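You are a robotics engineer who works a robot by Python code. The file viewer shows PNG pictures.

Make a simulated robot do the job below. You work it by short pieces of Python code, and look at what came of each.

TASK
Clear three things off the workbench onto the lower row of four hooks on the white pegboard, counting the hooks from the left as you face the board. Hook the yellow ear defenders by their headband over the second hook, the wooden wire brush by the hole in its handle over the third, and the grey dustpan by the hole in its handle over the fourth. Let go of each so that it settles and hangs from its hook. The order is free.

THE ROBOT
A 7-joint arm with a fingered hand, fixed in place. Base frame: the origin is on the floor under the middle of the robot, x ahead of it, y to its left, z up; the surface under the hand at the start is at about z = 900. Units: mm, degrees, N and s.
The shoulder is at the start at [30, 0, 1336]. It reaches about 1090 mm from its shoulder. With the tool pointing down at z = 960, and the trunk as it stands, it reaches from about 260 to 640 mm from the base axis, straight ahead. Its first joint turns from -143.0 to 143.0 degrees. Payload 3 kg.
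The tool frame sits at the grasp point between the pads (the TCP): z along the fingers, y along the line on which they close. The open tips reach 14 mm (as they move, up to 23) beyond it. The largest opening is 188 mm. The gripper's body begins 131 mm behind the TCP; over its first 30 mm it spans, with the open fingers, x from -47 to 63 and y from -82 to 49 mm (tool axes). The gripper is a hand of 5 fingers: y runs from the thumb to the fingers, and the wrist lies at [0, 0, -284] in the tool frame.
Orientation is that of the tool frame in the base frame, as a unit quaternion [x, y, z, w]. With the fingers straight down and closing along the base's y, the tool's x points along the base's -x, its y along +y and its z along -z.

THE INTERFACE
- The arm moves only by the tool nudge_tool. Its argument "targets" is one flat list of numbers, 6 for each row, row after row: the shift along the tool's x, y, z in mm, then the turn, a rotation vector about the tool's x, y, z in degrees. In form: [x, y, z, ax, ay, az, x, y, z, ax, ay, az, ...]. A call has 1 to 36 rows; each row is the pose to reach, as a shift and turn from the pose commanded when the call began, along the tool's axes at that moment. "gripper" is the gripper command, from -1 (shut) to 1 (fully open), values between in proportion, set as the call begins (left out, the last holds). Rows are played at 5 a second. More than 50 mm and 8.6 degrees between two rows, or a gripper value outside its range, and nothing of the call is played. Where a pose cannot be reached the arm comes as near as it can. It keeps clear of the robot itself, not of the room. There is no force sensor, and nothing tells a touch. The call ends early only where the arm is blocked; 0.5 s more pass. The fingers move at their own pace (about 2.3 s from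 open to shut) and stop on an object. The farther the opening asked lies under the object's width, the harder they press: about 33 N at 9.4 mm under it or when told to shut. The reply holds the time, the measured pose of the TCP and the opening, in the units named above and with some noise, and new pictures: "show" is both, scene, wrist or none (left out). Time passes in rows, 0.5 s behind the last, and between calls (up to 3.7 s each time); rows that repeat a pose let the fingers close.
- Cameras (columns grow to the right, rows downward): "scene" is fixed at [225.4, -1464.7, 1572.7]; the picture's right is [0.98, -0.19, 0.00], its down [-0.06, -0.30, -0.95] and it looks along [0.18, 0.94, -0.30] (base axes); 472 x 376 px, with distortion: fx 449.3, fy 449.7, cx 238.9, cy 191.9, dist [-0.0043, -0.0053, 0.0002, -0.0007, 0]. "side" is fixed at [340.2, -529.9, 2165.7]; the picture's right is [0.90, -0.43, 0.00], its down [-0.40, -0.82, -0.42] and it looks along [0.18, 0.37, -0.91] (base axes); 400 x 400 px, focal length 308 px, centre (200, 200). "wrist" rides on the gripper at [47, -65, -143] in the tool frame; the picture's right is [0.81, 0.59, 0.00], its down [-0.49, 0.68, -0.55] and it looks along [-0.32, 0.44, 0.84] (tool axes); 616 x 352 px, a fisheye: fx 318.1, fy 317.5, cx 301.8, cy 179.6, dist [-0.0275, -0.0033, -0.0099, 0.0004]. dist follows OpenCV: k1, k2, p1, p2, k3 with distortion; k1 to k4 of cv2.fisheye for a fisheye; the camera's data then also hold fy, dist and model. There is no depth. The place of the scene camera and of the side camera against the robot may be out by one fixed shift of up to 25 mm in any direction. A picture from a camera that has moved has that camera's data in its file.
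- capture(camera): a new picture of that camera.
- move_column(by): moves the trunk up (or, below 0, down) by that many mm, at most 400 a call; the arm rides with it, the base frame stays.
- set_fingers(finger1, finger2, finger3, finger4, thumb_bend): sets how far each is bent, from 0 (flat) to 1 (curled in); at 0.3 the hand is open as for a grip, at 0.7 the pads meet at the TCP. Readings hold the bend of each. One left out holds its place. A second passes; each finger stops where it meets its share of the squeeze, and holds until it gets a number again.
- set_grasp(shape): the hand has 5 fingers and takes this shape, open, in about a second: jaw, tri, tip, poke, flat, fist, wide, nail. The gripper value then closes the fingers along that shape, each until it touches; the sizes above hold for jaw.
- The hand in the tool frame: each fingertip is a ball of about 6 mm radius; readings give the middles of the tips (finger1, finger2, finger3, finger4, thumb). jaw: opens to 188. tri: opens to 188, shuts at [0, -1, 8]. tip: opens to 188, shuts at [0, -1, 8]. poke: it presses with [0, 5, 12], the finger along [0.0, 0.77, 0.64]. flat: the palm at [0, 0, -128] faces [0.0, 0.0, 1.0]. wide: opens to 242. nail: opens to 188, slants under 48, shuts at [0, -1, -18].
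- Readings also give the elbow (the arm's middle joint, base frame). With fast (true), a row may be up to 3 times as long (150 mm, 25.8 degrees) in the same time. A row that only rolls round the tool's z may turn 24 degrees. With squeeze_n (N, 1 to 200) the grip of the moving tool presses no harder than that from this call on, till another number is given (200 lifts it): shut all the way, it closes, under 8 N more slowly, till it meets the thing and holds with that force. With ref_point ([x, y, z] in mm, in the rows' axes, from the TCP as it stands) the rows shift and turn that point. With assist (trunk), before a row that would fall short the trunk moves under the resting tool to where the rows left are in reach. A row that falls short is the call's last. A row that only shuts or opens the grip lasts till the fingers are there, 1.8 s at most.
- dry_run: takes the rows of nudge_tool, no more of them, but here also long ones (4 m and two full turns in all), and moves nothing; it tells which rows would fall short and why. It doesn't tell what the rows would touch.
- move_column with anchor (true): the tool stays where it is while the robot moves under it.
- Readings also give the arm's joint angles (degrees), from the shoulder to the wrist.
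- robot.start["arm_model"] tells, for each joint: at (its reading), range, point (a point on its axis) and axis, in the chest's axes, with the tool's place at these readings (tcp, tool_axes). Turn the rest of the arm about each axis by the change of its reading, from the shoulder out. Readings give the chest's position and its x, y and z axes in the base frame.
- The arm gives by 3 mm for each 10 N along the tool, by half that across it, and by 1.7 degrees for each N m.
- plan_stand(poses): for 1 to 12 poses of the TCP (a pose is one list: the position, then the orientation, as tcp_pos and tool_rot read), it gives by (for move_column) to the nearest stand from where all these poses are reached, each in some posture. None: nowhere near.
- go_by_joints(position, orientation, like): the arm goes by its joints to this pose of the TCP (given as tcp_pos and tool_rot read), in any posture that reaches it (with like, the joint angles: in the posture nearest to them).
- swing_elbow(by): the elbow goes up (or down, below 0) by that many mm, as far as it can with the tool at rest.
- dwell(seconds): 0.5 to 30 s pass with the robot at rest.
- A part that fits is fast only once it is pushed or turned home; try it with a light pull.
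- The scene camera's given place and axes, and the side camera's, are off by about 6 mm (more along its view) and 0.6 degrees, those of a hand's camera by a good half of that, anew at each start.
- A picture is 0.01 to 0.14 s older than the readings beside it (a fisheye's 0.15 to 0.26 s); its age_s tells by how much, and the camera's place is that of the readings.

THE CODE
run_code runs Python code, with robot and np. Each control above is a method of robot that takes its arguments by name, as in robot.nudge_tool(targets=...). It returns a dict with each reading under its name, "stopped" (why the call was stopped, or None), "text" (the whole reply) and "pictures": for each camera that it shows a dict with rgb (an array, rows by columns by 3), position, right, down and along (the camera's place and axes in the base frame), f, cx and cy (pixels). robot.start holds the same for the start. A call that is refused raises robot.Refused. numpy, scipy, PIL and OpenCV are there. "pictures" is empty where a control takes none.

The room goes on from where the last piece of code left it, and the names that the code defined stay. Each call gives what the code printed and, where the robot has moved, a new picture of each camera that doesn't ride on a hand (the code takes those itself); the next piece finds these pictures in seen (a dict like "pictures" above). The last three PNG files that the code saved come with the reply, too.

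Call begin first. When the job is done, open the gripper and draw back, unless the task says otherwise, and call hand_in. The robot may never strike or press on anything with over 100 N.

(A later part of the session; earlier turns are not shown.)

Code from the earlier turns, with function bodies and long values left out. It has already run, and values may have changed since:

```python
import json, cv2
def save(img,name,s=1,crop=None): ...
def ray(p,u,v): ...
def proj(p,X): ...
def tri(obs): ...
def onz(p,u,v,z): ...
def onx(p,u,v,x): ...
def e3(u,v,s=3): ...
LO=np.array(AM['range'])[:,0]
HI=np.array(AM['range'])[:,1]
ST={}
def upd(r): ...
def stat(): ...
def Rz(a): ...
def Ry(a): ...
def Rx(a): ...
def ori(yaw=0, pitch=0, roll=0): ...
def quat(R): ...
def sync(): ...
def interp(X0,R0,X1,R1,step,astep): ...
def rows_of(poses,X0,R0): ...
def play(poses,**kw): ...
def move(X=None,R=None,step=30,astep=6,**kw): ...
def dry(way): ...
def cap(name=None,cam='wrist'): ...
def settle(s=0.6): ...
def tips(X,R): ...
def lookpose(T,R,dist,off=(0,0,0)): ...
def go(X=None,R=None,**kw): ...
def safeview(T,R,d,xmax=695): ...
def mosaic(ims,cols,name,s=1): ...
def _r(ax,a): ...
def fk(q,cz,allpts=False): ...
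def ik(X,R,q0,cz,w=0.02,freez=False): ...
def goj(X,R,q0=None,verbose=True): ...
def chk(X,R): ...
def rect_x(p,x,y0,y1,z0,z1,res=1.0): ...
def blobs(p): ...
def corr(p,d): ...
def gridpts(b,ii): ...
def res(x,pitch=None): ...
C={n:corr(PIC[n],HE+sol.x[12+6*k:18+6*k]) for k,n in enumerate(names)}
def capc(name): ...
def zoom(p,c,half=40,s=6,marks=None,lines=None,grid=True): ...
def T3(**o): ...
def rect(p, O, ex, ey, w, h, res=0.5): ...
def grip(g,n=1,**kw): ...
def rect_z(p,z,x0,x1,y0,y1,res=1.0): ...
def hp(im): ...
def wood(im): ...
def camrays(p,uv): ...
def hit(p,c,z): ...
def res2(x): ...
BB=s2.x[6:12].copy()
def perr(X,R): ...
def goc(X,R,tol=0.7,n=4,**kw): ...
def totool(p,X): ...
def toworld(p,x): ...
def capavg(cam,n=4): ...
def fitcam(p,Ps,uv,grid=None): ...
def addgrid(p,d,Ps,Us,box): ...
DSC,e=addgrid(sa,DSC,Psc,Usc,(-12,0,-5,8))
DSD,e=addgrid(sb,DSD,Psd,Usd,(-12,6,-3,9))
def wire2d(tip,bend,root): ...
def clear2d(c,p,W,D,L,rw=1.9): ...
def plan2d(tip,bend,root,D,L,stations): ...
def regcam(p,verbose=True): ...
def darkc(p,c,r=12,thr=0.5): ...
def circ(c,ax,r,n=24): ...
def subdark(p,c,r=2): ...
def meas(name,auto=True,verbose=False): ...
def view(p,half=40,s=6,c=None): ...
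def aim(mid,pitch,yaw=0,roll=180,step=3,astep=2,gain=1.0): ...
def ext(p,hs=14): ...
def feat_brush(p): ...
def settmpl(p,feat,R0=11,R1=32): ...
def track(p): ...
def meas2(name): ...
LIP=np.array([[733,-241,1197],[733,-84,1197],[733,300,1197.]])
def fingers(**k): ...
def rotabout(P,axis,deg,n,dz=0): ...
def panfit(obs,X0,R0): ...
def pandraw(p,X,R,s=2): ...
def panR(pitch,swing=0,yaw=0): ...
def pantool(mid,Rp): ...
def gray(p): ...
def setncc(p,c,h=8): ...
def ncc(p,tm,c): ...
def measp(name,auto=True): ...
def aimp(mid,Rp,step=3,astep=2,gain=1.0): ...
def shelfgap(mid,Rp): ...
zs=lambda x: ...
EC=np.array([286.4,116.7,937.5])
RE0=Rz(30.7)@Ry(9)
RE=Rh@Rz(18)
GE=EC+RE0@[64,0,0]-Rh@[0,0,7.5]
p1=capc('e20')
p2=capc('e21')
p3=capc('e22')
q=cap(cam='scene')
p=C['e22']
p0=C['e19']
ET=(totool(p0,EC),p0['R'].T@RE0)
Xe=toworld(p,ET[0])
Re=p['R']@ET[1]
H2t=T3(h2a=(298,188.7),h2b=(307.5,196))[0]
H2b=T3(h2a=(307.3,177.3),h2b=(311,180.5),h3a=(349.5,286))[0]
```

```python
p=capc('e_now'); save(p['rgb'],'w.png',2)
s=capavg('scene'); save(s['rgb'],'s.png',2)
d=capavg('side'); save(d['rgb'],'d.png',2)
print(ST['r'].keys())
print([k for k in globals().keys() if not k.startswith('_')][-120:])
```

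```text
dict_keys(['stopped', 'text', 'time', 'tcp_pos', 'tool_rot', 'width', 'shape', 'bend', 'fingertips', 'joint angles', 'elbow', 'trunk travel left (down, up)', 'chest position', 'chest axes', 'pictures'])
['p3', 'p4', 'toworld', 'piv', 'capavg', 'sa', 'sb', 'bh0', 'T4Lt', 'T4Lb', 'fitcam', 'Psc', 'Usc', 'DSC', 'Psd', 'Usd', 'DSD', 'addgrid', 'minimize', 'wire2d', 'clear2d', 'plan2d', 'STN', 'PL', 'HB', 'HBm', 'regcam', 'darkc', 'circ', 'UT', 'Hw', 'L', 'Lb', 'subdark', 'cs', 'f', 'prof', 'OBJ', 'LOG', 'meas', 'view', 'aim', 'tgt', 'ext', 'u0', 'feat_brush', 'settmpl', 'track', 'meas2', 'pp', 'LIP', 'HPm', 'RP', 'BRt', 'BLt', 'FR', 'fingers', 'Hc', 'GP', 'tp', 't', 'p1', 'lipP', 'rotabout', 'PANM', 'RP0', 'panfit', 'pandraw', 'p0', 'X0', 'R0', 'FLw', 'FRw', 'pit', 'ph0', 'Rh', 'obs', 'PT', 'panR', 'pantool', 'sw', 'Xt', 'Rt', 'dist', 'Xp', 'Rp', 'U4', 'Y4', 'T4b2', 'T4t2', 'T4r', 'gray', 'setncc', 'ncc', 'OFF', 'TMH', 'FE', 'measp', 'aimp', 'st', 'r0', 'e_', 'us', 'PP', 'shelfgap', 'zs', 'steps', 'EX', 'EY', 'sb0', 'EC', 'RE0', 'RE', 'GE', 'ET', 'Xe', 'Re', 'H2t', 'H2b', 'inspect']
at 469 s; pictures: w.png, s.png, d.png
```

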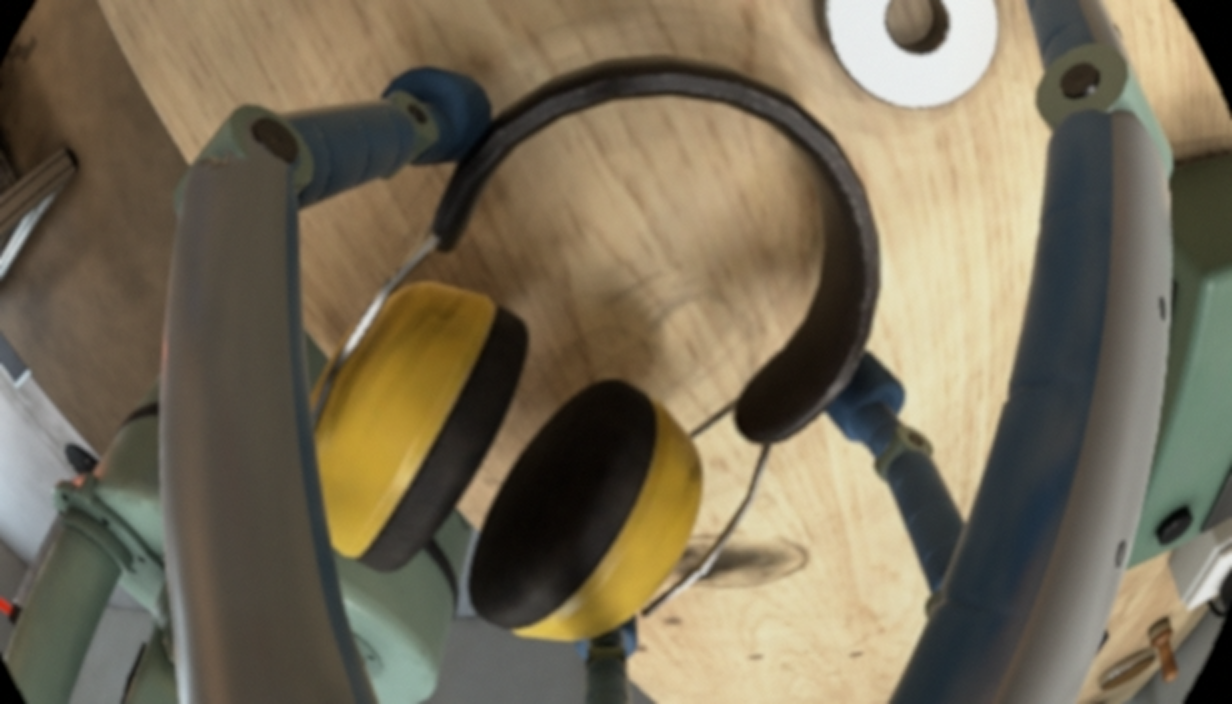

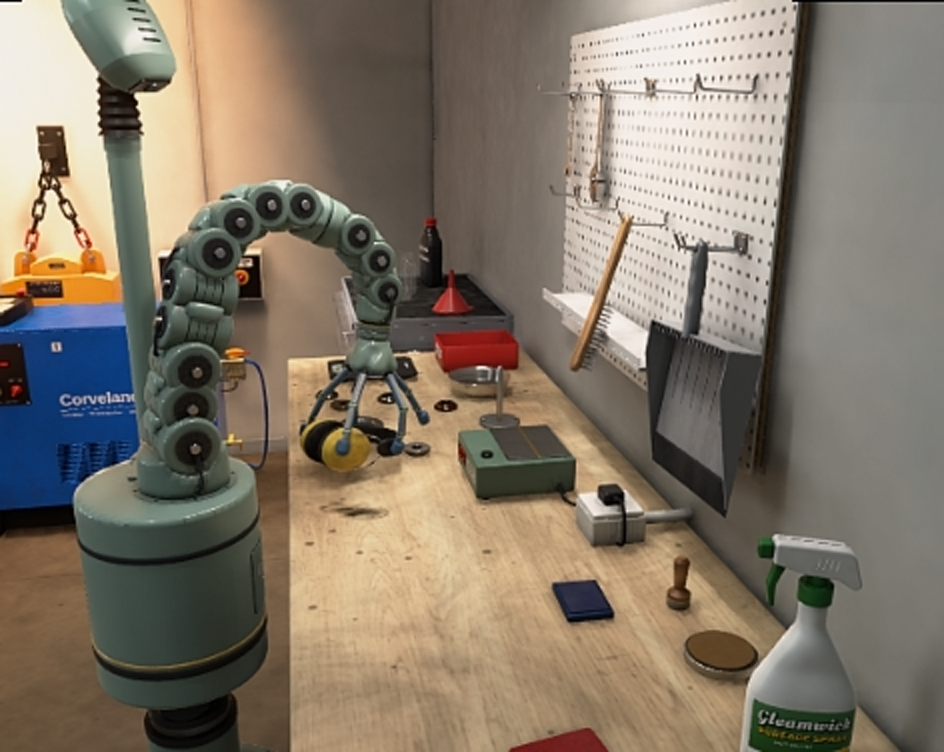

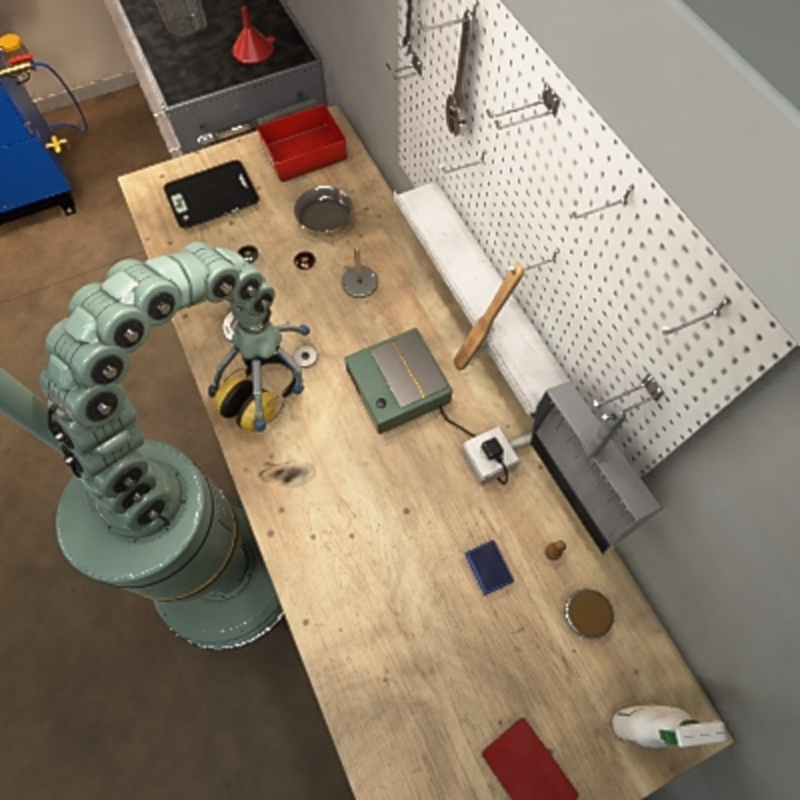

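```python
Ro=ST['R']@ET[1]; print('obj R',Ro.round(3), 'origin',ST['X']+ST['R']@ET[0])
APX=ET[0]+ET[1]@np.array([130,-5,0.])
def epose(apex,pitch,yaw=0,roll=0):
    Ro=Rz(yaw)@Ry(-pitch)@Rz(roll); R=Ro@ET[1].T
    return np.array(apex,float)-R@APX,R
print('apex now',ST['X']+ST['R']@APX)
way=[epose((420,160,1060),5,20),epose((500,144,1170),30,5),epose((600,144,1300),60,0),epose((670,144,1407),88,0),epose((775,144,1407),88,0),epose((775,144,1383),88,0)]
for cz in (1039,1100,1150,1200,1250):
    q=np.array(ST['q'])
    print('cz',cz)
    for X,R in way:
        q,e=ik(X,R,q,cz); print('  ',X.round(),q.round(1),round(e,1))
print(LO,HI)
sync(); dry(way)
```

```text
obj R [[ 0.85 -0.51  0.13]
 [ 0.51  0.86  0.08]
 [-0.15  0.    0.99]] origin [285.86 118.28 958.43]
apex now [398.73 179.8  938.42]
cz 1039
   [ 357.  142. 1061.] [-20.2   0.4  -3.7  24.6   7.2  25.3 107. ] 0.0
   [ 440.  143. 1144.] [-20.2  -2.8  -7.4  25.5   7.2  19.3 122.4] 0.0
   [ 562.  149. 1247.] [-18.4  -2.5 -14.   26.3   4.7   8.9 134.6] 0.0
   [ 661.  149. 1343.] [ -7.3  -0.2 -24.6  26.4  20.   -2.8 137.5] 0.0
   [ 766.  149. 1343.] [ 18.1   4.2 -29.1  16.8  18.7   0.8 145.2] 0.0
   [ 766.  149. 1319.] [ 17.8   4.1 -31.2  17.8  21.7  -0.4 146.2] 0.0
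cz 1100
   [ 357.  142. 1061.] [-21.2   1.   -4.1  27.8   8.7  20.4 105.9] 0.0
   [ 440.  143. 1144.] [-22.7  -2.6  -8.5  29.1  10.1  14.5 122. ] 0.0
   [ 562.  149. 1247.] [-22.3  -2.1 -16.9  29.7  11.9   4.6 133.9] 0.0
   [ 661.  149. 1343.] [-15.1   1.4 -24.4  29.6  33.7  -7.  126.7] 0.0
   [ 766.  149. 1343.] [ -2.8   7.1 -18.8  22.5  47.2  -6.5  98.9] 0.0
   [ 766.  149. 1319.] [ -8.3   7.9 -14.7  23.9  42.8  -9.   97.3] 0.0
cz 1150
   [ 357.  142. 1061.] [-22.    2.1  -4.2  29.9  10.1  16.5 104.9] 0.0
   [ 440.  143. 1144.] [-24.8  -1.8  -9.2  31.6  13.3  10.5 120.9] 0.0
   [ 562.  149. 1247.] [-26.2  -1.  -18.7  32.1  20.4   1.1 130.9] 0.0
   [ 661.  149. 1343.] [-21.    3.2 -21.4  31.8  38.9 -11.2 120.7] 0.0
   [ 766.  149. 1343.] [ -9.3   8.5 -14.8  24.8  40.2 -10.5 101.2] 0.0
   [ 766.  149. 1319.] [-12.9   9.3 -11.4  25.8  37.1 -12.7  99.6] 0.0
cz 1200
   [ 357.  142. 1061.] [-22.8   3.8  -3.9  31.6  11.6  12.5 103.6] 0.0
   [ 440.  143. 1144.] [-26.9  -0.4  -9.4  33.8  17.7   6.4 118.7] 0.0
   [ 562.  149. 1247.] [-30.2   0.7 -18.3  34.3  30.8  -2.7 124.1] 0.0
   [ 661.  149. 1343.] [-24.9   5.3 -18.1  33.4  40.5 -15.4 118.7] 0.0
   [ 766.  149. 1343.] [-13.   10.  -12.1  26.4  36.3 -14.1 102.9] 0.0
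   [ 766.  149. 1319.] [-15.5  10.9  -9.2  27.1  33.7 -16.  101.7] 0.0
cz 1250
   [ 357.  142. 1061.] [-23.3   6.   -3.3  32.9  12.6   8.7 102.4] 0.0
   [ 440.  143. 1144.] [-28.5   1.6  -8.4  35.5  22.4   2.2 115.1] 0.0
   [ 562.  149. 1247.] [-33.2   2.9 -14.2  35.9  38.5  -7.5 115.8] 0.0
   [ 661.  149. 1343.] [-27.5   7.7 -13.7  34.5  40.3 -19.8 116.9] 0.0
   [ 766.  149. 1343.] [-15.9  11.9  -9.2  27.5  33.1 -17.4 103.6] 0.0
   [ 766.  149. 1319.] [-17.5  12.8  -6.9  27.8  30.9 -19.1 102.9] 0.0
[-141.  -24.  -36.  -17. -164.  -39. -172.] [141.  37.  36.  37. 164.  39. 172.]
would fall short: row 4, 5, 6 (row 4: the arm would meet the robot's body; short by 100.0 mm and 20.0 degrees; another posture of the arm reaches the last pose; with assist the robot looks for a place from which the rows are in reach)
fingertips at the last pose, as now bent (base frame): [[756.0, 146.0, 1461.0], [776.0, 80.0, 1339.0], [762.0, 76.0, 1222.0], [769.0, 208.0, 1231.0], [778.0, 202.0, 1335.0]]
at 469 s; pictures: scene, side
```

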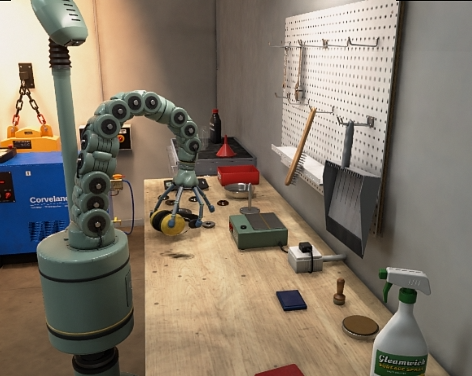

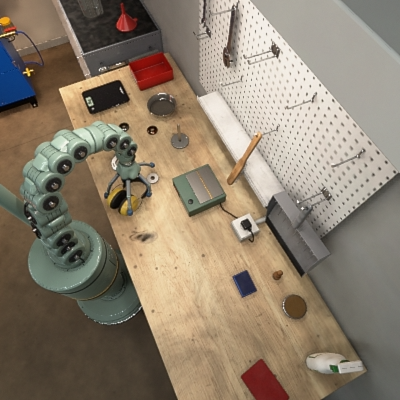

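```python
pA=C['e_now']
go(ST['X']+np.array([8,0,90.]),ST['R'],step=8); stat()
p=capc('e_up')
print(ST['r']['bend'])
save(np.vstack([pA['rgb'],p['rgb']]),'w.png',1.6)
```

```text
t 472.7 X [ 352.3  151.6 1045.4] z [-0.131, -0.083, -0.988] x [0.965, 0.219, -0.146] w 124.0 q [-20.5   5.2  -4.5  20.    7.1  31.   99.1] cz 1039.0 stop None
[0.0, 0.43, 0.17, 0.26, 0.4]
at 473 s; pictures: scene, side, w.png
```

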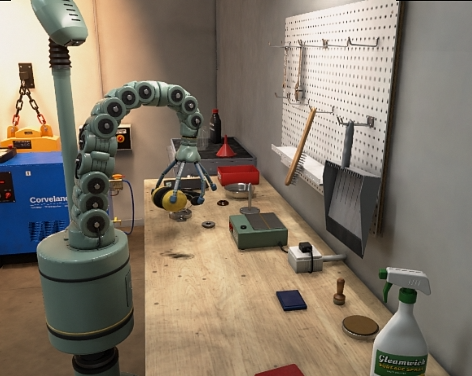

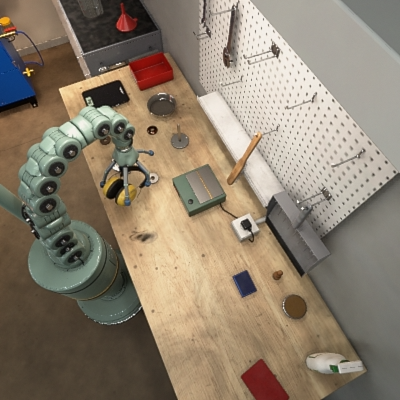

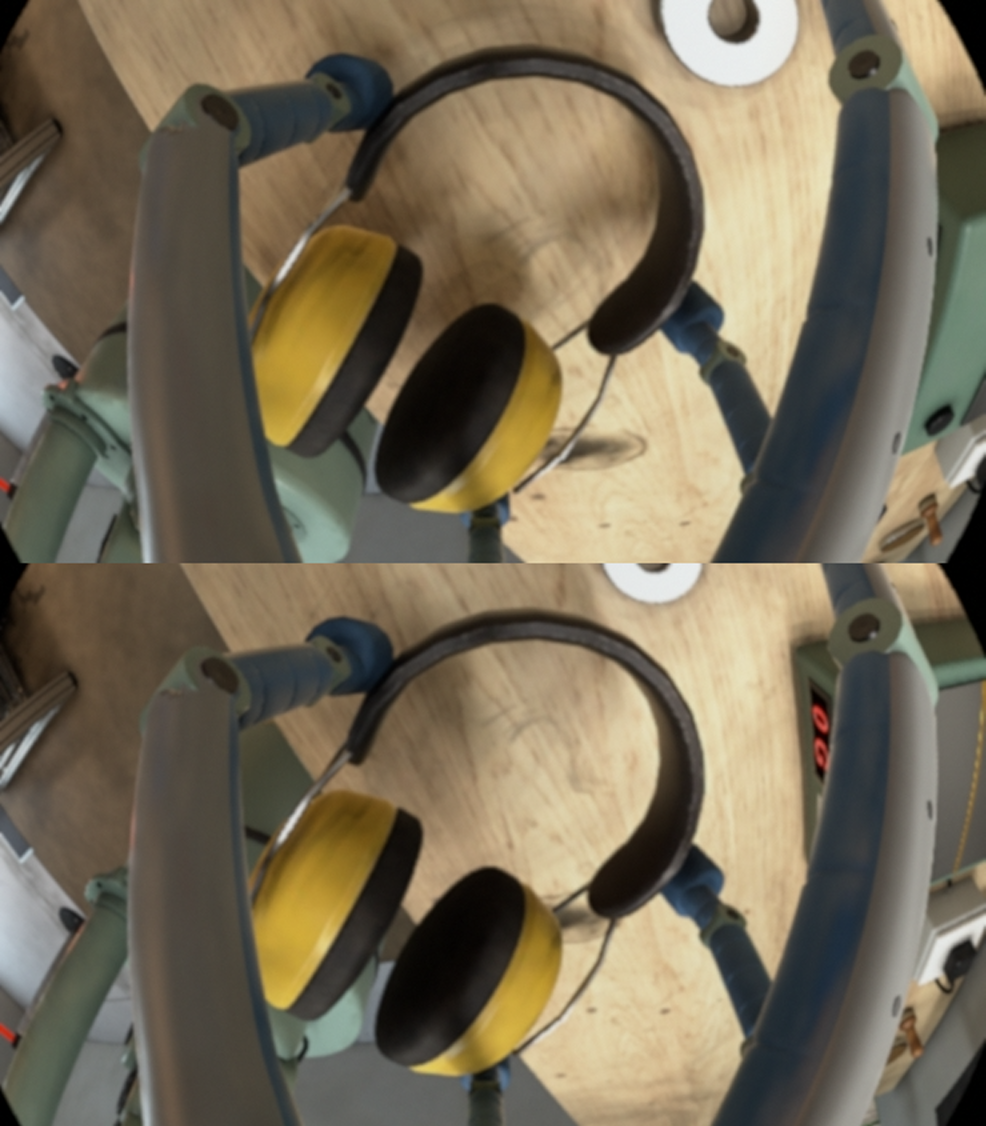

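```python
X,R=epose((450,160,1065),0,20)
go(X,R,step=8,astep=2.5); stat()
upd(robot.move_column(by=140,anchor=True)); sync(); stat()
way=[epose((510,144,1150),25,5),epose((590,144,1270),55,0),epose((640,144,1360),75,0),epose((680,144,1407),88,0),epose((775,144,1407),88,0),epose((775,144,1383),88,0)]
dry(way)
p=capc('e_up2'); save(p['rgb'],'w.png',1.6)
```

```text
t 474.9 X [ 387.2  143.3 1071.4] z [0.0, -0.006, -1.0] x [0.999, 0.034, -0.0] w 124.0 q [-16.3   3.8  -4.3  20.1   8.2  29.3 105.8] cz 1039.0 stop None
t 477.6 X [ 387.   143.3 1070.4] z [0.0, -0.006, -1.0] x [0.999, 0.036, -0.0] w 124.0 q [-19.8   5.8  -3.1  26.7   6.8  18.6 105.8] cz 1178.6 stop None
would fall short: row 2, 3, 4, 5, 6 (row 2: the arm would meet the robot's body; short by 45.0 mm and 11.0 degrees; another posture of the arm reaches the last pose; with assist the robot looks for a place from which the rows are in reach)
fingertips at the last pose, as now bent (base frame): [[755.0, 147.0, 1461.0], [775.0, 81.0, 1339.0], [761.0, 77.0, 1222.0], [768.0, 209.0, 1233.0], [777.0, 203.0, 1336.0]]
at 478 s; pictures: scene, side, w.png
```

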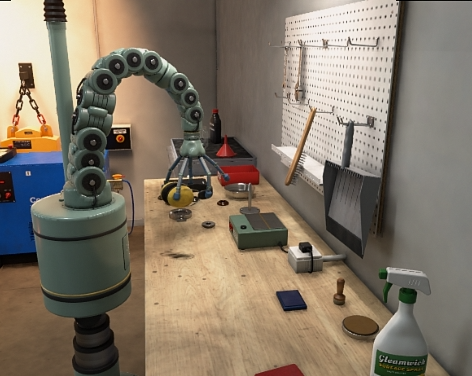

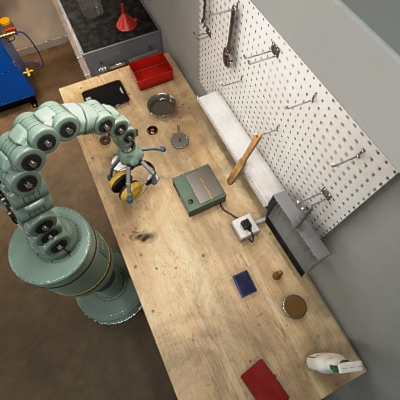

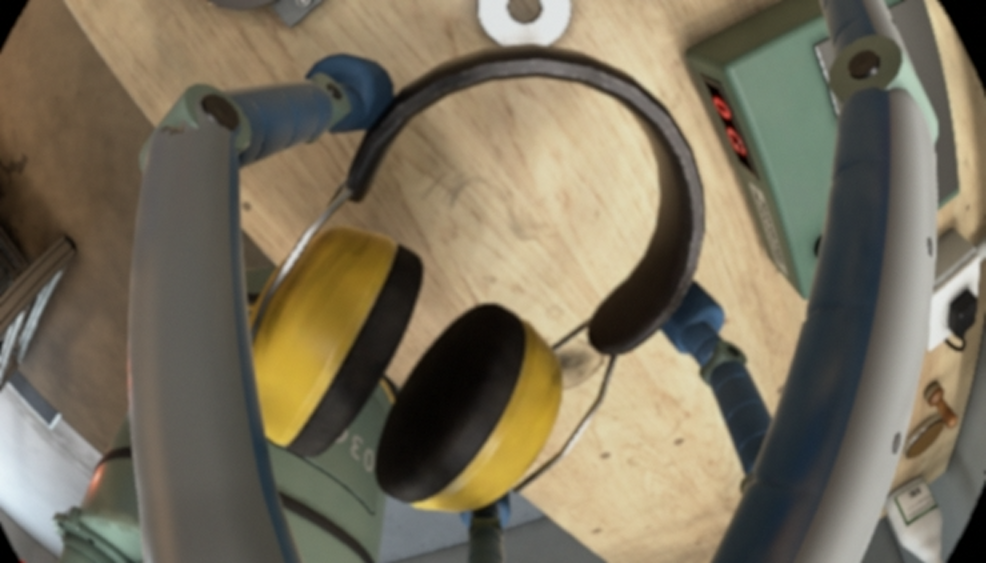

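```python
ways={
'a':[epose((560,144,1150),20,5),epose((630,144,1230),40,0),epose((680,144,1310),60,0),epose((705,144,1380),75,0),epose((715,144,1407),82,0),epose((715,144,1407),88,0),epose((775,144,1407),88,0),epose((775,144,1383),88,0)],
'b':[epose((560,144,1170),15,5),epose((640,144,1280),35,0),epose((690,144,1370),55,0),epose((710,144,1410),70,0),epose((715,144,1410),82,0),epose((775,144,1407),88,0),epose((775,144,1383),88,0)]}
for k,w in ways.items():
    print(k); dry(w)
    q=np.array(ST['q'])
    for X,R in w:
        q,e=ik(X,R,q,ST['cz']); print('  ',X.round(),q.round(1),round(e,1))
```

```text
a
every row is in reach
fingertips at the last pose, as now bent (base frame): [[755.0, 147.0, 1461.0], [775.0, 81.0, 1339.0], [761.0, 77.0, 1222.0], [768.0, 209.0, 1233.0], [777.0, 203.0, 1336.0]]
   [ 497.  143. 1134.] [-16.7   4.5  -5.5  25.9   7.1  14.6 119.6] 0.0
   [ 576.  149. 1194.] [-17.1   3.6 -10.3  26.8   6.1   8.2 131.1] 0.0
   [ 642.  149. 1257.] [-15.    3.4 -17.1  28.3  10.5   0.5 136.6] 0.0
   [ 681.  149. 1319.] [-12.1   3.8 -22.7  28.5  24.2  -4.5 133. ] 0.0
   [ 699.  149. 1344.] [-12.3   4.7 -22.1  28.5  34.7  -7.8 122.4] 0.0
   [ 706.  149. 1343.] [-16.2   6.3 -18.5  29.8  38.6 -13.  115.3] 0.0
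   [ 766.  149. 1343.] [-11.6   9.3 -13.2  25.8  37.8 -12.6 102.3] 0.0
   [ 766.  149. 1319.] [-14.5  10.2 -10.1  26.6  35.  -14.6 100.8] 0.0
b
every row is in reach
fingertips at the last pose, as now bent (base frame): [[755.0, 147.0, 1461.0], [775.0, 81.0, 1339.0], [761.0, 77.0, 1222.0], [768.0, 209.0, 1233.0], [777.0, 203.0, 1336.0]]
   [ 495.  143. 1160.] [-15.6   5.5  -4.3  22.5   5.   19.7 119.9] 0.0
   [ 583.  149. 1249.] [-15.    4.5  -6.8  21.5   0.6  15.7 129.8] 0.0
   [ 647.  149. 1321.] [-13.    3.4 -10.4  23.2  -3.6   8.3 137.5] 0.0
   [ 681.  149. 1352.] [ -8.7   3.  -18.8  25.5   2.1   0.7 145.6] 0.0
   [ 699.  149. 1347.] [ -8.9   4.2 -27.   28.   27.8  -6.4 137.2] 0.0
   [ 766.  149. 1343.] [ -4.6   8.8 -21.8  24.9  41.5 -10.4 112.9] 0.0
   [ 766.  149. 1319.] [ -9.6   9.9 -16.8  26.1  38.8 -13.1 108.6] 0.0
at 478 s; pictures: scene, side
```

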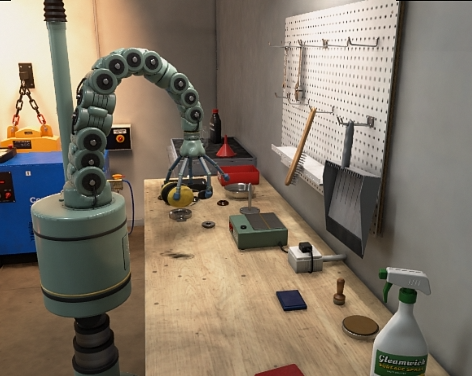

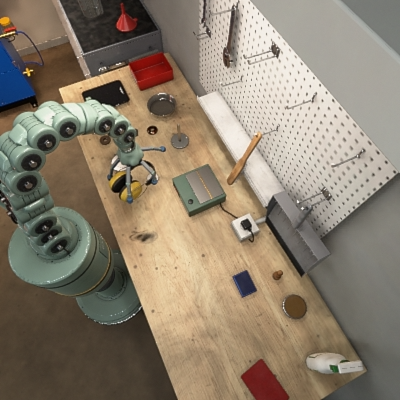

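```python
w=ways['a']
for X,R in w[:2]:
    ok=go(X,R,step=12,astep=2.2); stat()
    if not ok: break
print(ST['r']['bend'])
p=capc('e_40'); save(np.vstack([C['e_up2']['rgb'],p['rgb']]),'w.png',1.5)
```

```text
t 480.9 X [ 495.9  140.6 1133.6] z [0.34, 0.027, -0.94] x [0.917, -0.23, 0.325] w 124.0 q [-15.2   4.3  -7.2  25.9  12.1  14.7 116.6] cz 1178.6 stop None
t 483.8 X [ 575.1  151.5 1194.3] z [0.637, -0.002, -0.771] x [0.734, -0.304, 0.608] w 124.0 q [-15.1   3.5 -12.7  26.5  16.6   8.8 123.6] cz 1178.6 stop None
[0.0, 0.43, 0.17, 0.27, 0.4]
at 484 s; pictures: scene, side, w.png
```

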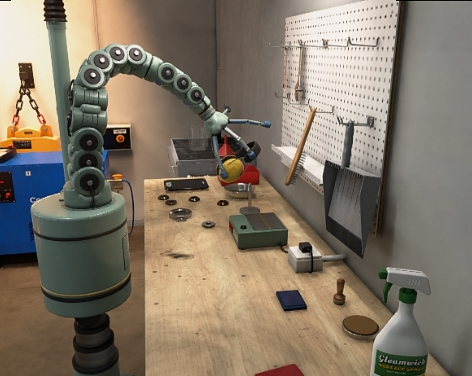

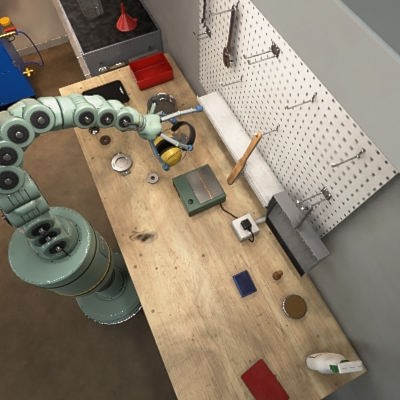

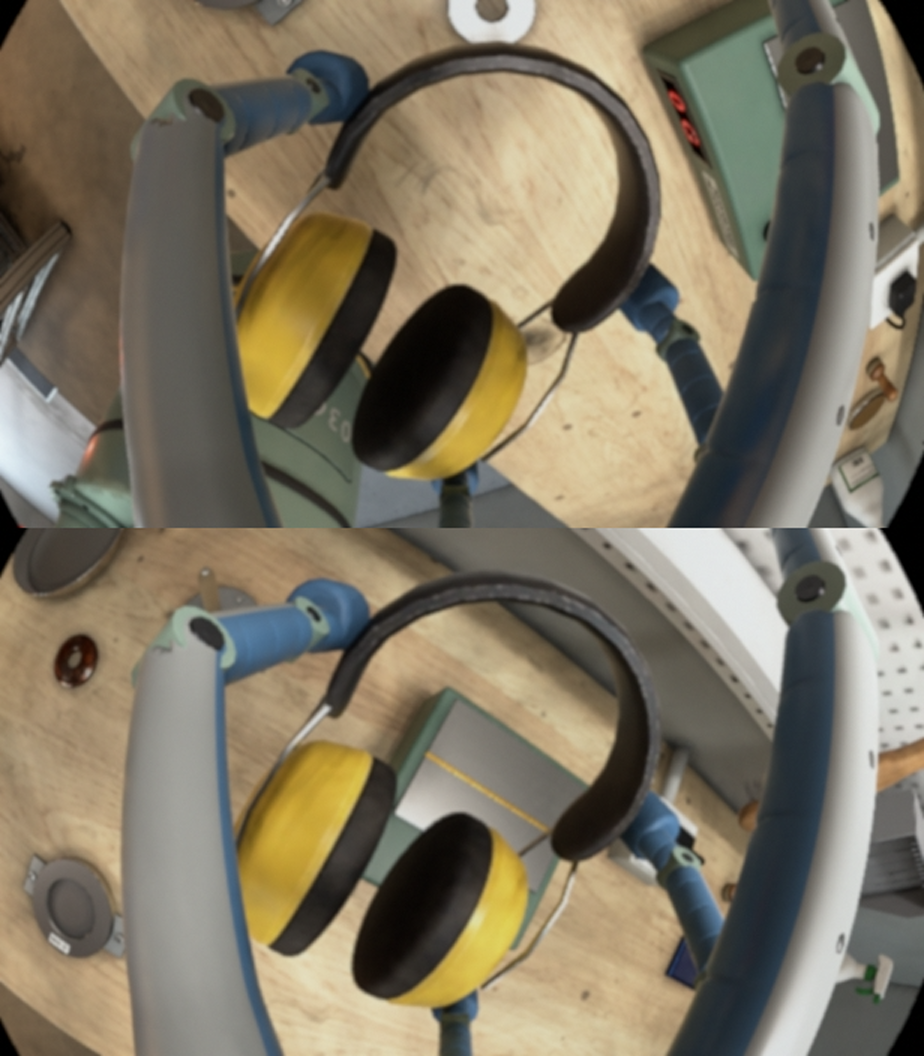

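```python
w=[epose((680,144,1310),60,0),epose((700,144,1380),75,0),epose((708,144,1408),82,0)]
for X,R in w:
    ok=go(X,R,step=10,astep=2.0); stat()
    if not ok: break
print(ST['r']['bend'], 'apex',ST['X']+ST['R']@APX)
p=capc('e_82'); save(p['rgb'],'w.png',2)
s=corr(capavg('scene'),DSC); d=corr(capavg('side'),DSD)
def emodel(X,R,off=(-1,-5,0)):
    O=X+R@ET[0]; Ro=R@ET[1]; L=[]
    a=np.radians(np.linspace(-105,105,30))
    for z in (-15,15):
        L.append(np.stack([80+56*np.cos(a),56*np.sin(a),0*a+z],1))
    b=np.radians(np.linspace(0,360,30))
    for y in (-45,45):
        L.append(np.stack([48*np.cos(b),0*b+y,38*np.sin(b)],1))
    return [O+(l+np.array(off))@Ro.T for l in L]
H2=[np.array([H2t,H2b,[823,144.2,1377.4]])]
L=emodel(ST['X'],ST['R'])+H2
c=ST['X']
mosaic([zoom(s,proj(s,c)[0],50,7,lines=L),zoom(d,proj(d,c)[0],50,7,lines=L)],2,'z.png')
```

```text
t 487.0 X [ 643.5  146.8 1259.7] z [0.869, -0.004, -0.495] x [0.47, -0.306, 0.828] w 124.0 q [-14.6   3.4 -17.2  28.3  20.3   0.3 126.8] cz 1178.6 stop None
t 489.6 X [ 675.9  150.5 1318.1] z [0.964, -0.009, -0.266] x [0.252, -0.302, 0.92] w 124.0 q [-13.3   3.6 -22.6  28.7  26.8  -4.4 130.2] cz 1178.6 stop None
t 491.4 X [ 693.3  145.9 1345.6] z [0.991, -0.004, -0.135] x [0.127, -0.311, 0.942] w 124.0 q [-11.2   4.1 -25.7  28.7  30.2  -7.1 133.7] cz 1177.7 stop None
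[0.0, 0.43, 0.17, 0.27, 0.4] apex [ 708.89  140.89 1408.82]
at 491 s; pictures: scene, side, w.png, z.png
```

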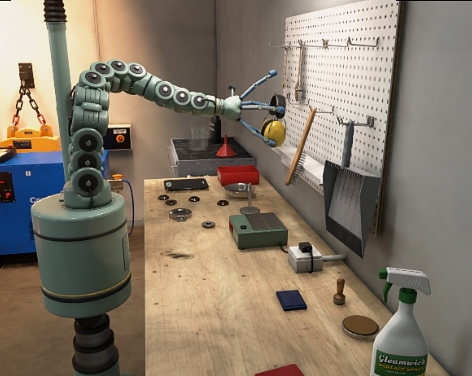

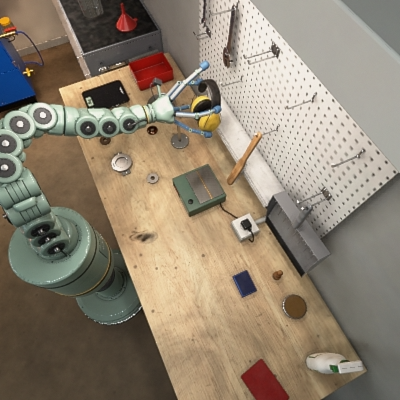

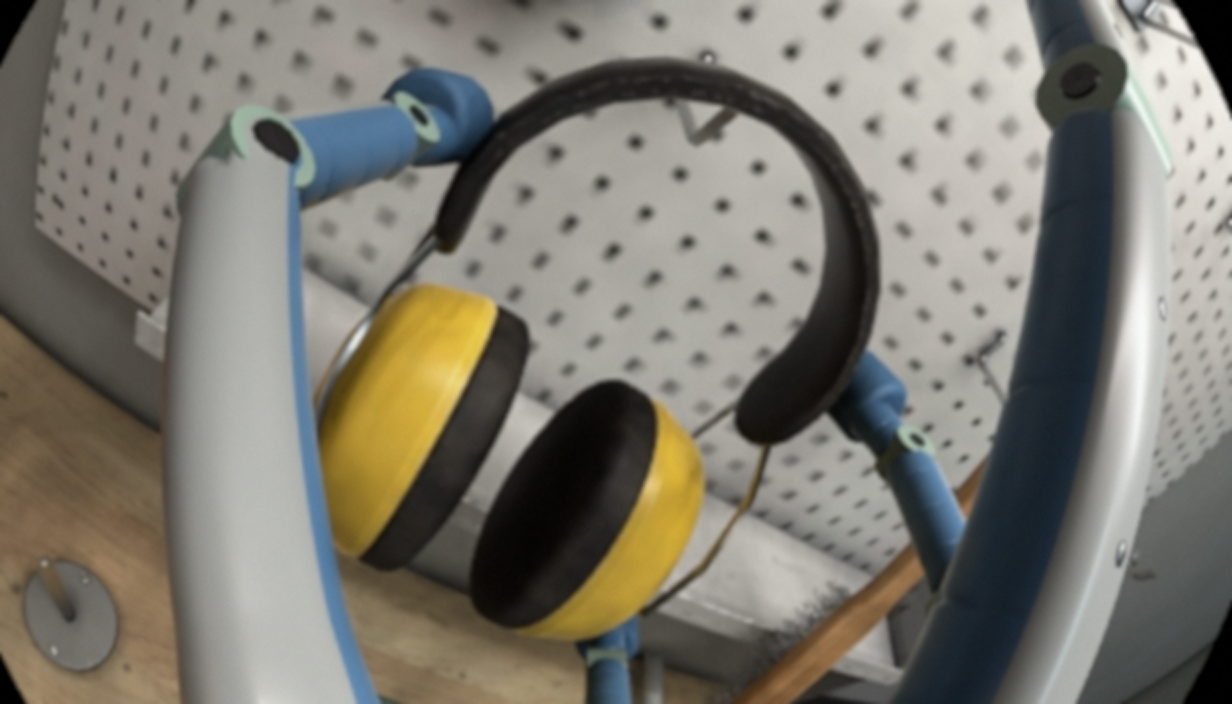

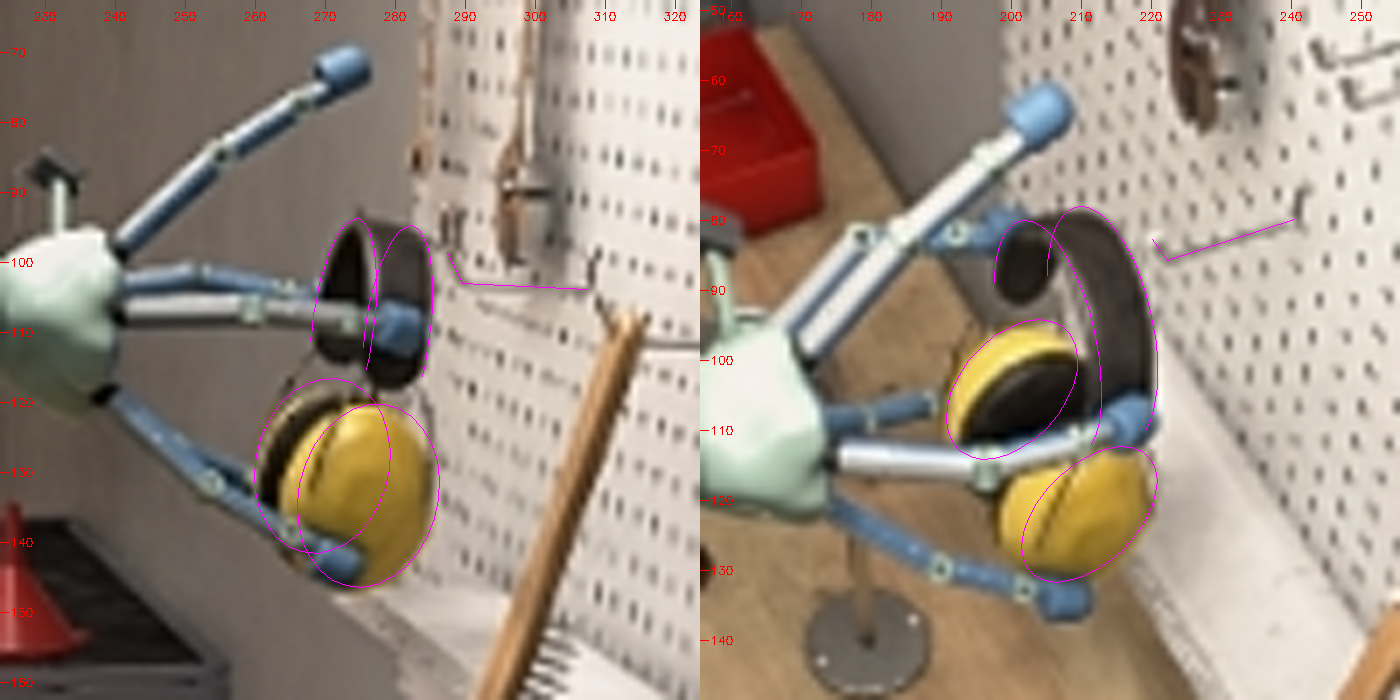

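```python
X,R=epose((712,144.5,1415),88,0)
goc(X,R,step=6,astep=1.5,n=2); stat(); print('apex',ST['X']+ST['R']@APX)
p=regcam(capc('e_88'))
def drawL(p,L,s=2):
    im=cv2.resize(p['rgb'],None,fx=s,fy=s,interpolation=cv2.INTER_CUBIC)
    for l in L:
        uv=(proj(p,l)+.5)*s-.5; cv2.polylines(im,[uv.round().astype(np.int32)],False,(255,0,255),1)
    return im
L=emodel(ST['X'],ST['R'])+H2
save(drawL(p,L),'w.png',1)
s=corr(capavg('scene'),DSC); d=corr(capavg('side'),DSD)
c=ST['X']+np.array([30,0,0])
mosaic([zoom(s,proj(s,c)[0],50,7,lines=L),zoom(d,proj(d,c)[0],50,7,lines=L)],2,'z.png')
```

```text
err [-1.25 -0.4   0.62] [-0.08  0.02  0.19]
t 495.4 X [ 704.   149.6 1349.9] z [0.999, -0.009, -0.036] x [0.031, -0.308, 0.951] w 124.0 q [ -9.9   5.1 -29.4  28.7  37.8  -9.3 134.2] cz 1177.7 stop None
apex [ 713.21  144.77 1414.37]
reg 162 [ 0.76  1.31 -0.28  0.01 -0.12 -0.08] med px 0.47
at 495 s; pictures: scene, side, w.png, z.png
```

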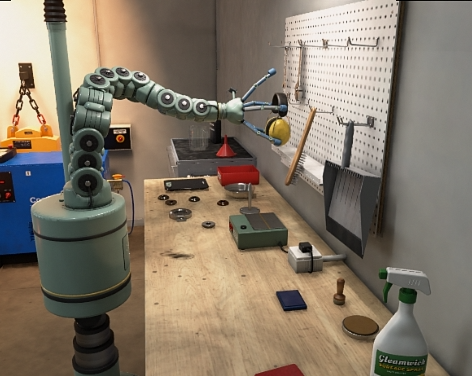

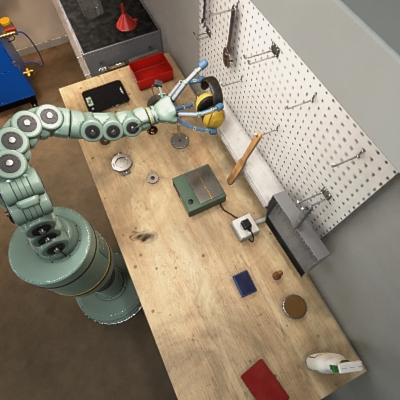

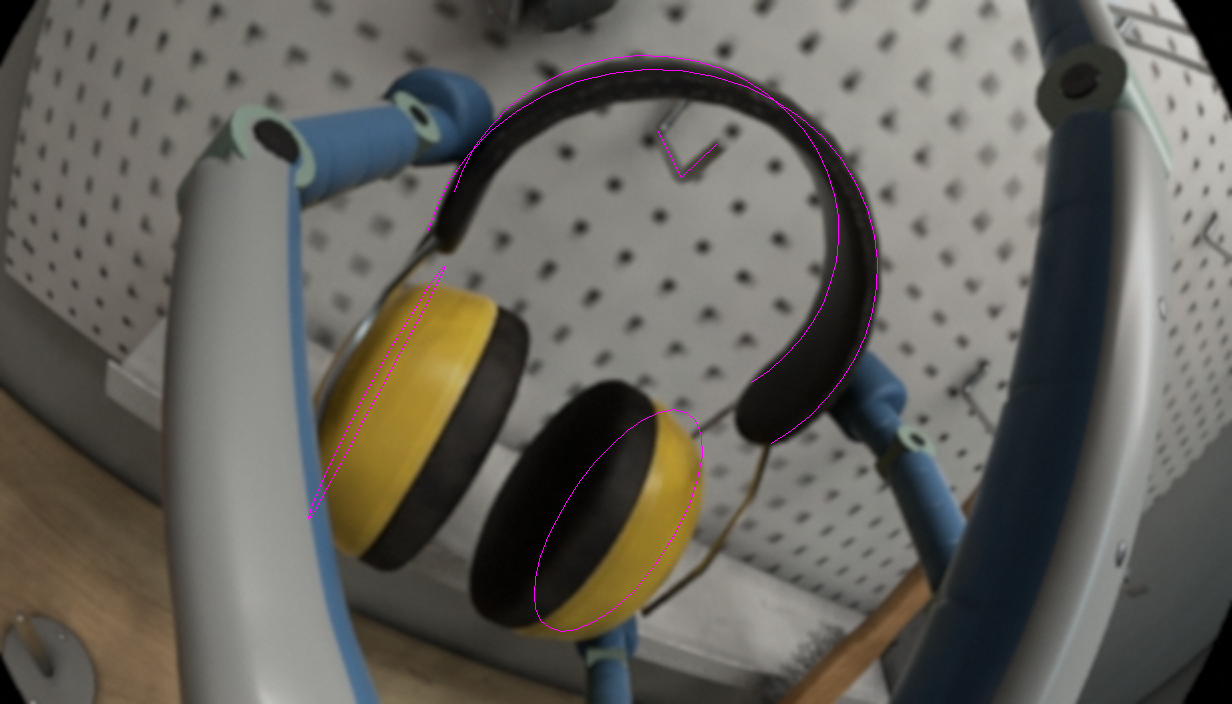

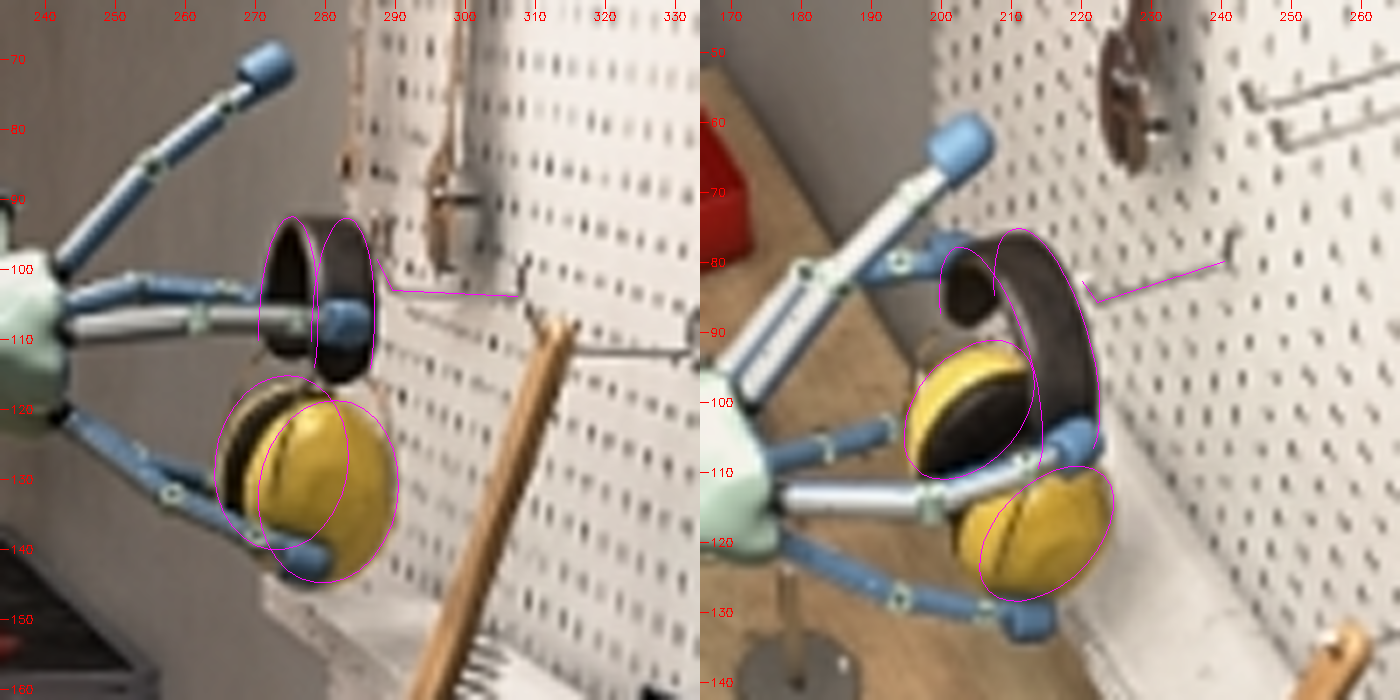

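```python
sync(); dry([epose((745,144.5,1414),89,0),epose((776,144.5,1413),90,0),epose((776,144.5,1381),90,0)])
X,R=epose((745,144.5,1414),89,0); go(X,R,step=5,astep=1); stat(); print('apex',ST['X']+ST['R']@APX)
X,R=epose((776,144.5,1412),90,0); goc(X,R,step=5,astep=1,n=2); stat(); print('apex',ST['X']+ST['R']@APX)
p=regcam(capc('e_in'))
L=emodel(ST['X'],ST['R'])+H2
save(drawL(p,L),'w.png',1)
s=corr(capavg('scene'),DSC); d=corr(capavg('side'),DSD)
c=ST['X']+np.array([0,0,-10])
mosaic([zoom(s,proj(s,c)[0],50,7,lines=L),zoom(d,proj(d,c)[0],50,7,lines=L)],2,'z.png')
```

```text
every row is in reach
fingertips at the last pose, as now bent (base frame): [[753.0, 150.0, 1460.0], [777.0, 84.0, 1338.0], [768.0, 79.0, 1220.0], [775.0, 211.0, 1231.0], [780.0, 205.0, 1334.0]]
t 497.8 X [ 736.5  149.1 1350.6] z [1.0, 0.005, -0.021] x [0.021, -0.306, 0.952] w 124.0 q [ -3.    6.5 -29.3  26.3  39.   -9.3 130.3] cz 1177.7 stop None
apex [ 744.8   144.48 1415.21]
err [-1.49 -0.1   1.14] [-0.23  0.13 -0.14]
t 502.7 X [ 770.5  149.3 1346.1] z [1.0, -0.003, 0.001] x [-0.002, -0.31, 0.951] w 124.0 q [  0.9   8.7 -27.6  24.   45.3 -10.  119. ] cz 1178.3 stop None
apex [ 777.36  144.36 1410.85]
reg 134 [ 0.05  2.28  1.34  0.05 -0.04 -0.05] med px 0.49
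at 503 s; pictures: scene, side, w.png, z.png
```

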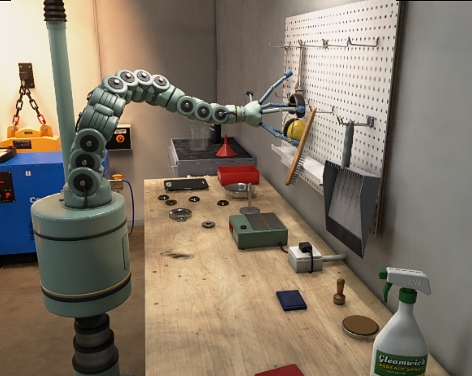

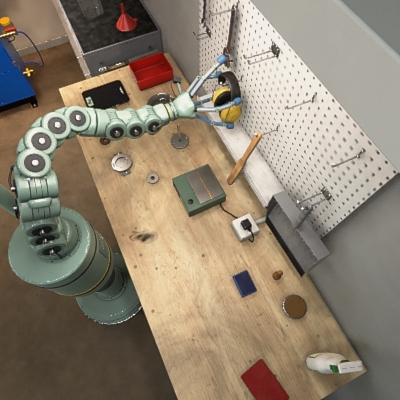

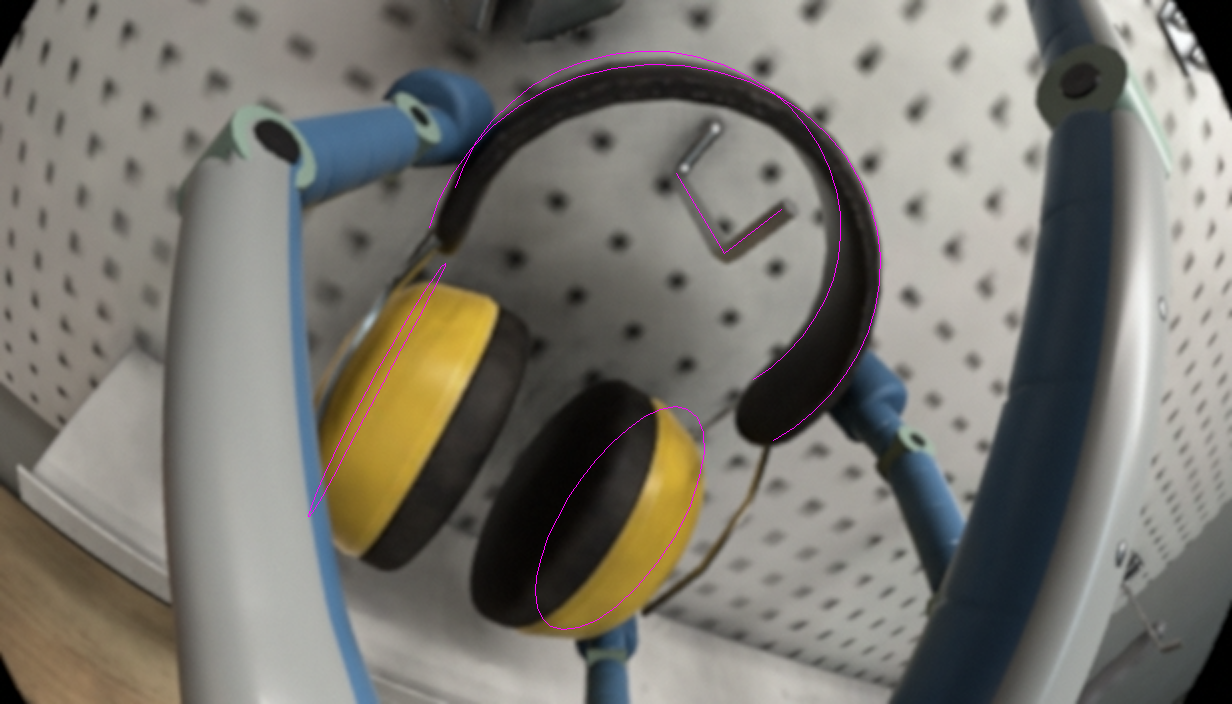

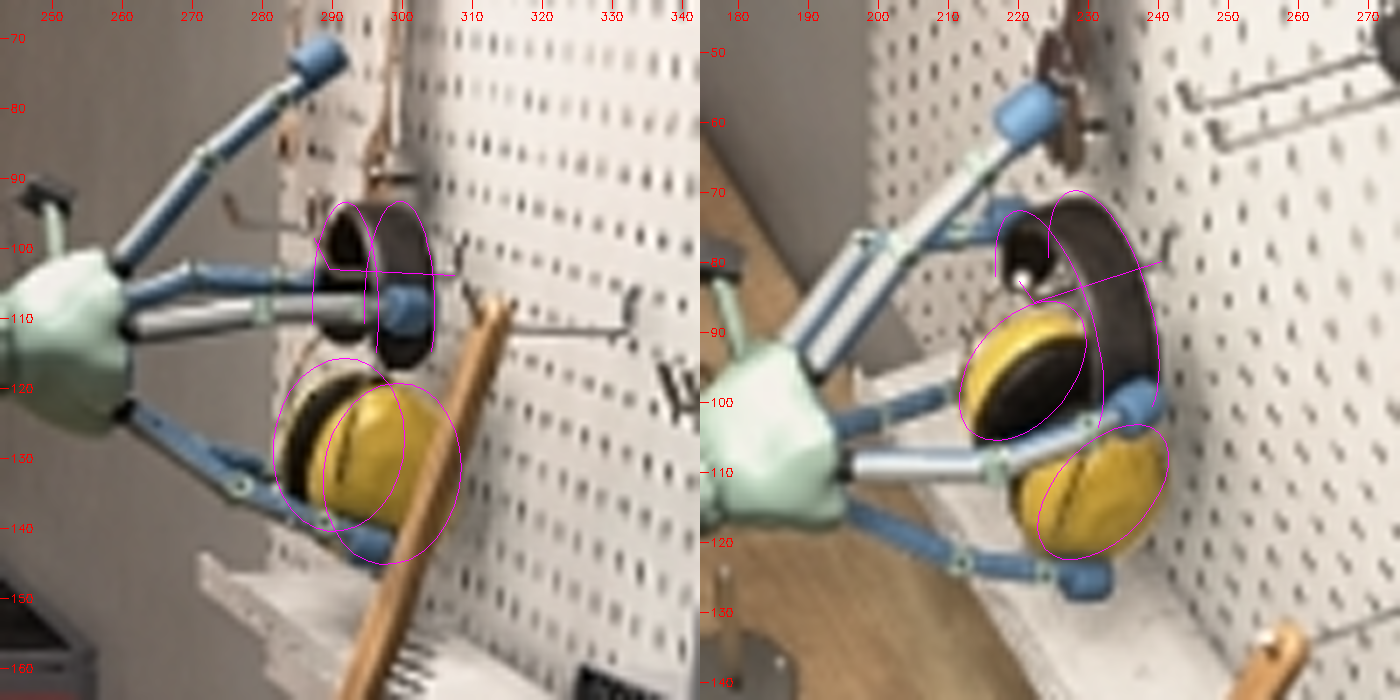

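```python
ims=[]
for z in (1394,1388,1385):
    X,R=epose((775,144.3,z),90,0); go(X,R,step=4,astep=1); print('apex',ST['X']+ST['R']@APX, ST['r']['bend'])
    p=capc('e_%d'%z); ims.append(cv2.resize(p['rgb'][0:150,270:470],None,fx=3,fy=3,interpolation=cv2.INTER_CUBIC))
ims.insert(0,cv2.resize(C['e_in']['rgb'][0:150,270:470],None,fx=3,fy=3,interpolation=cv2.INTER_CUBIC))
mosaic([np.clip((i/255.)**0.7*255,0,255).astype(np.uint8) for i in ims],2,'w.png')
L=emodel(ST['X'],ST['R'])+H2
s=corr(capavg('scene'),DSC); d=corr(capavg('side'),DSD)
c=ST['X']+np.array([0,0,-20])
mosaic([zoom(s,proj(s,c)[0],50,7),zoom(d,proj(d,c)[0],50,7)],2,'z.png'); stat()
```

```text
apex [ 776.08  142.54 1392.35] [0.0, 0.43, 0.17, 0.27, 0.4]
apex [ 773.96  145.68 1389.27] [0.0, 0.43, 0.17, 0.27, 0.4]
apex [ 773.97  146.38 1386.2 ] [0.0, 0.43, 0.17, 0.27, 0.4]
t 506.9 X [ 767.1  150.7 1321.4] z [1.0, -0.004, 0.001] x [-0.002, -0.301, 0.954] w 124.0 q [ -0.8   9.5 -27.8  24.8  46.1 -11.4 119.2] cz 1178.4 stop None
at 507 s; pictures: scene, side, w.png, z.png
```

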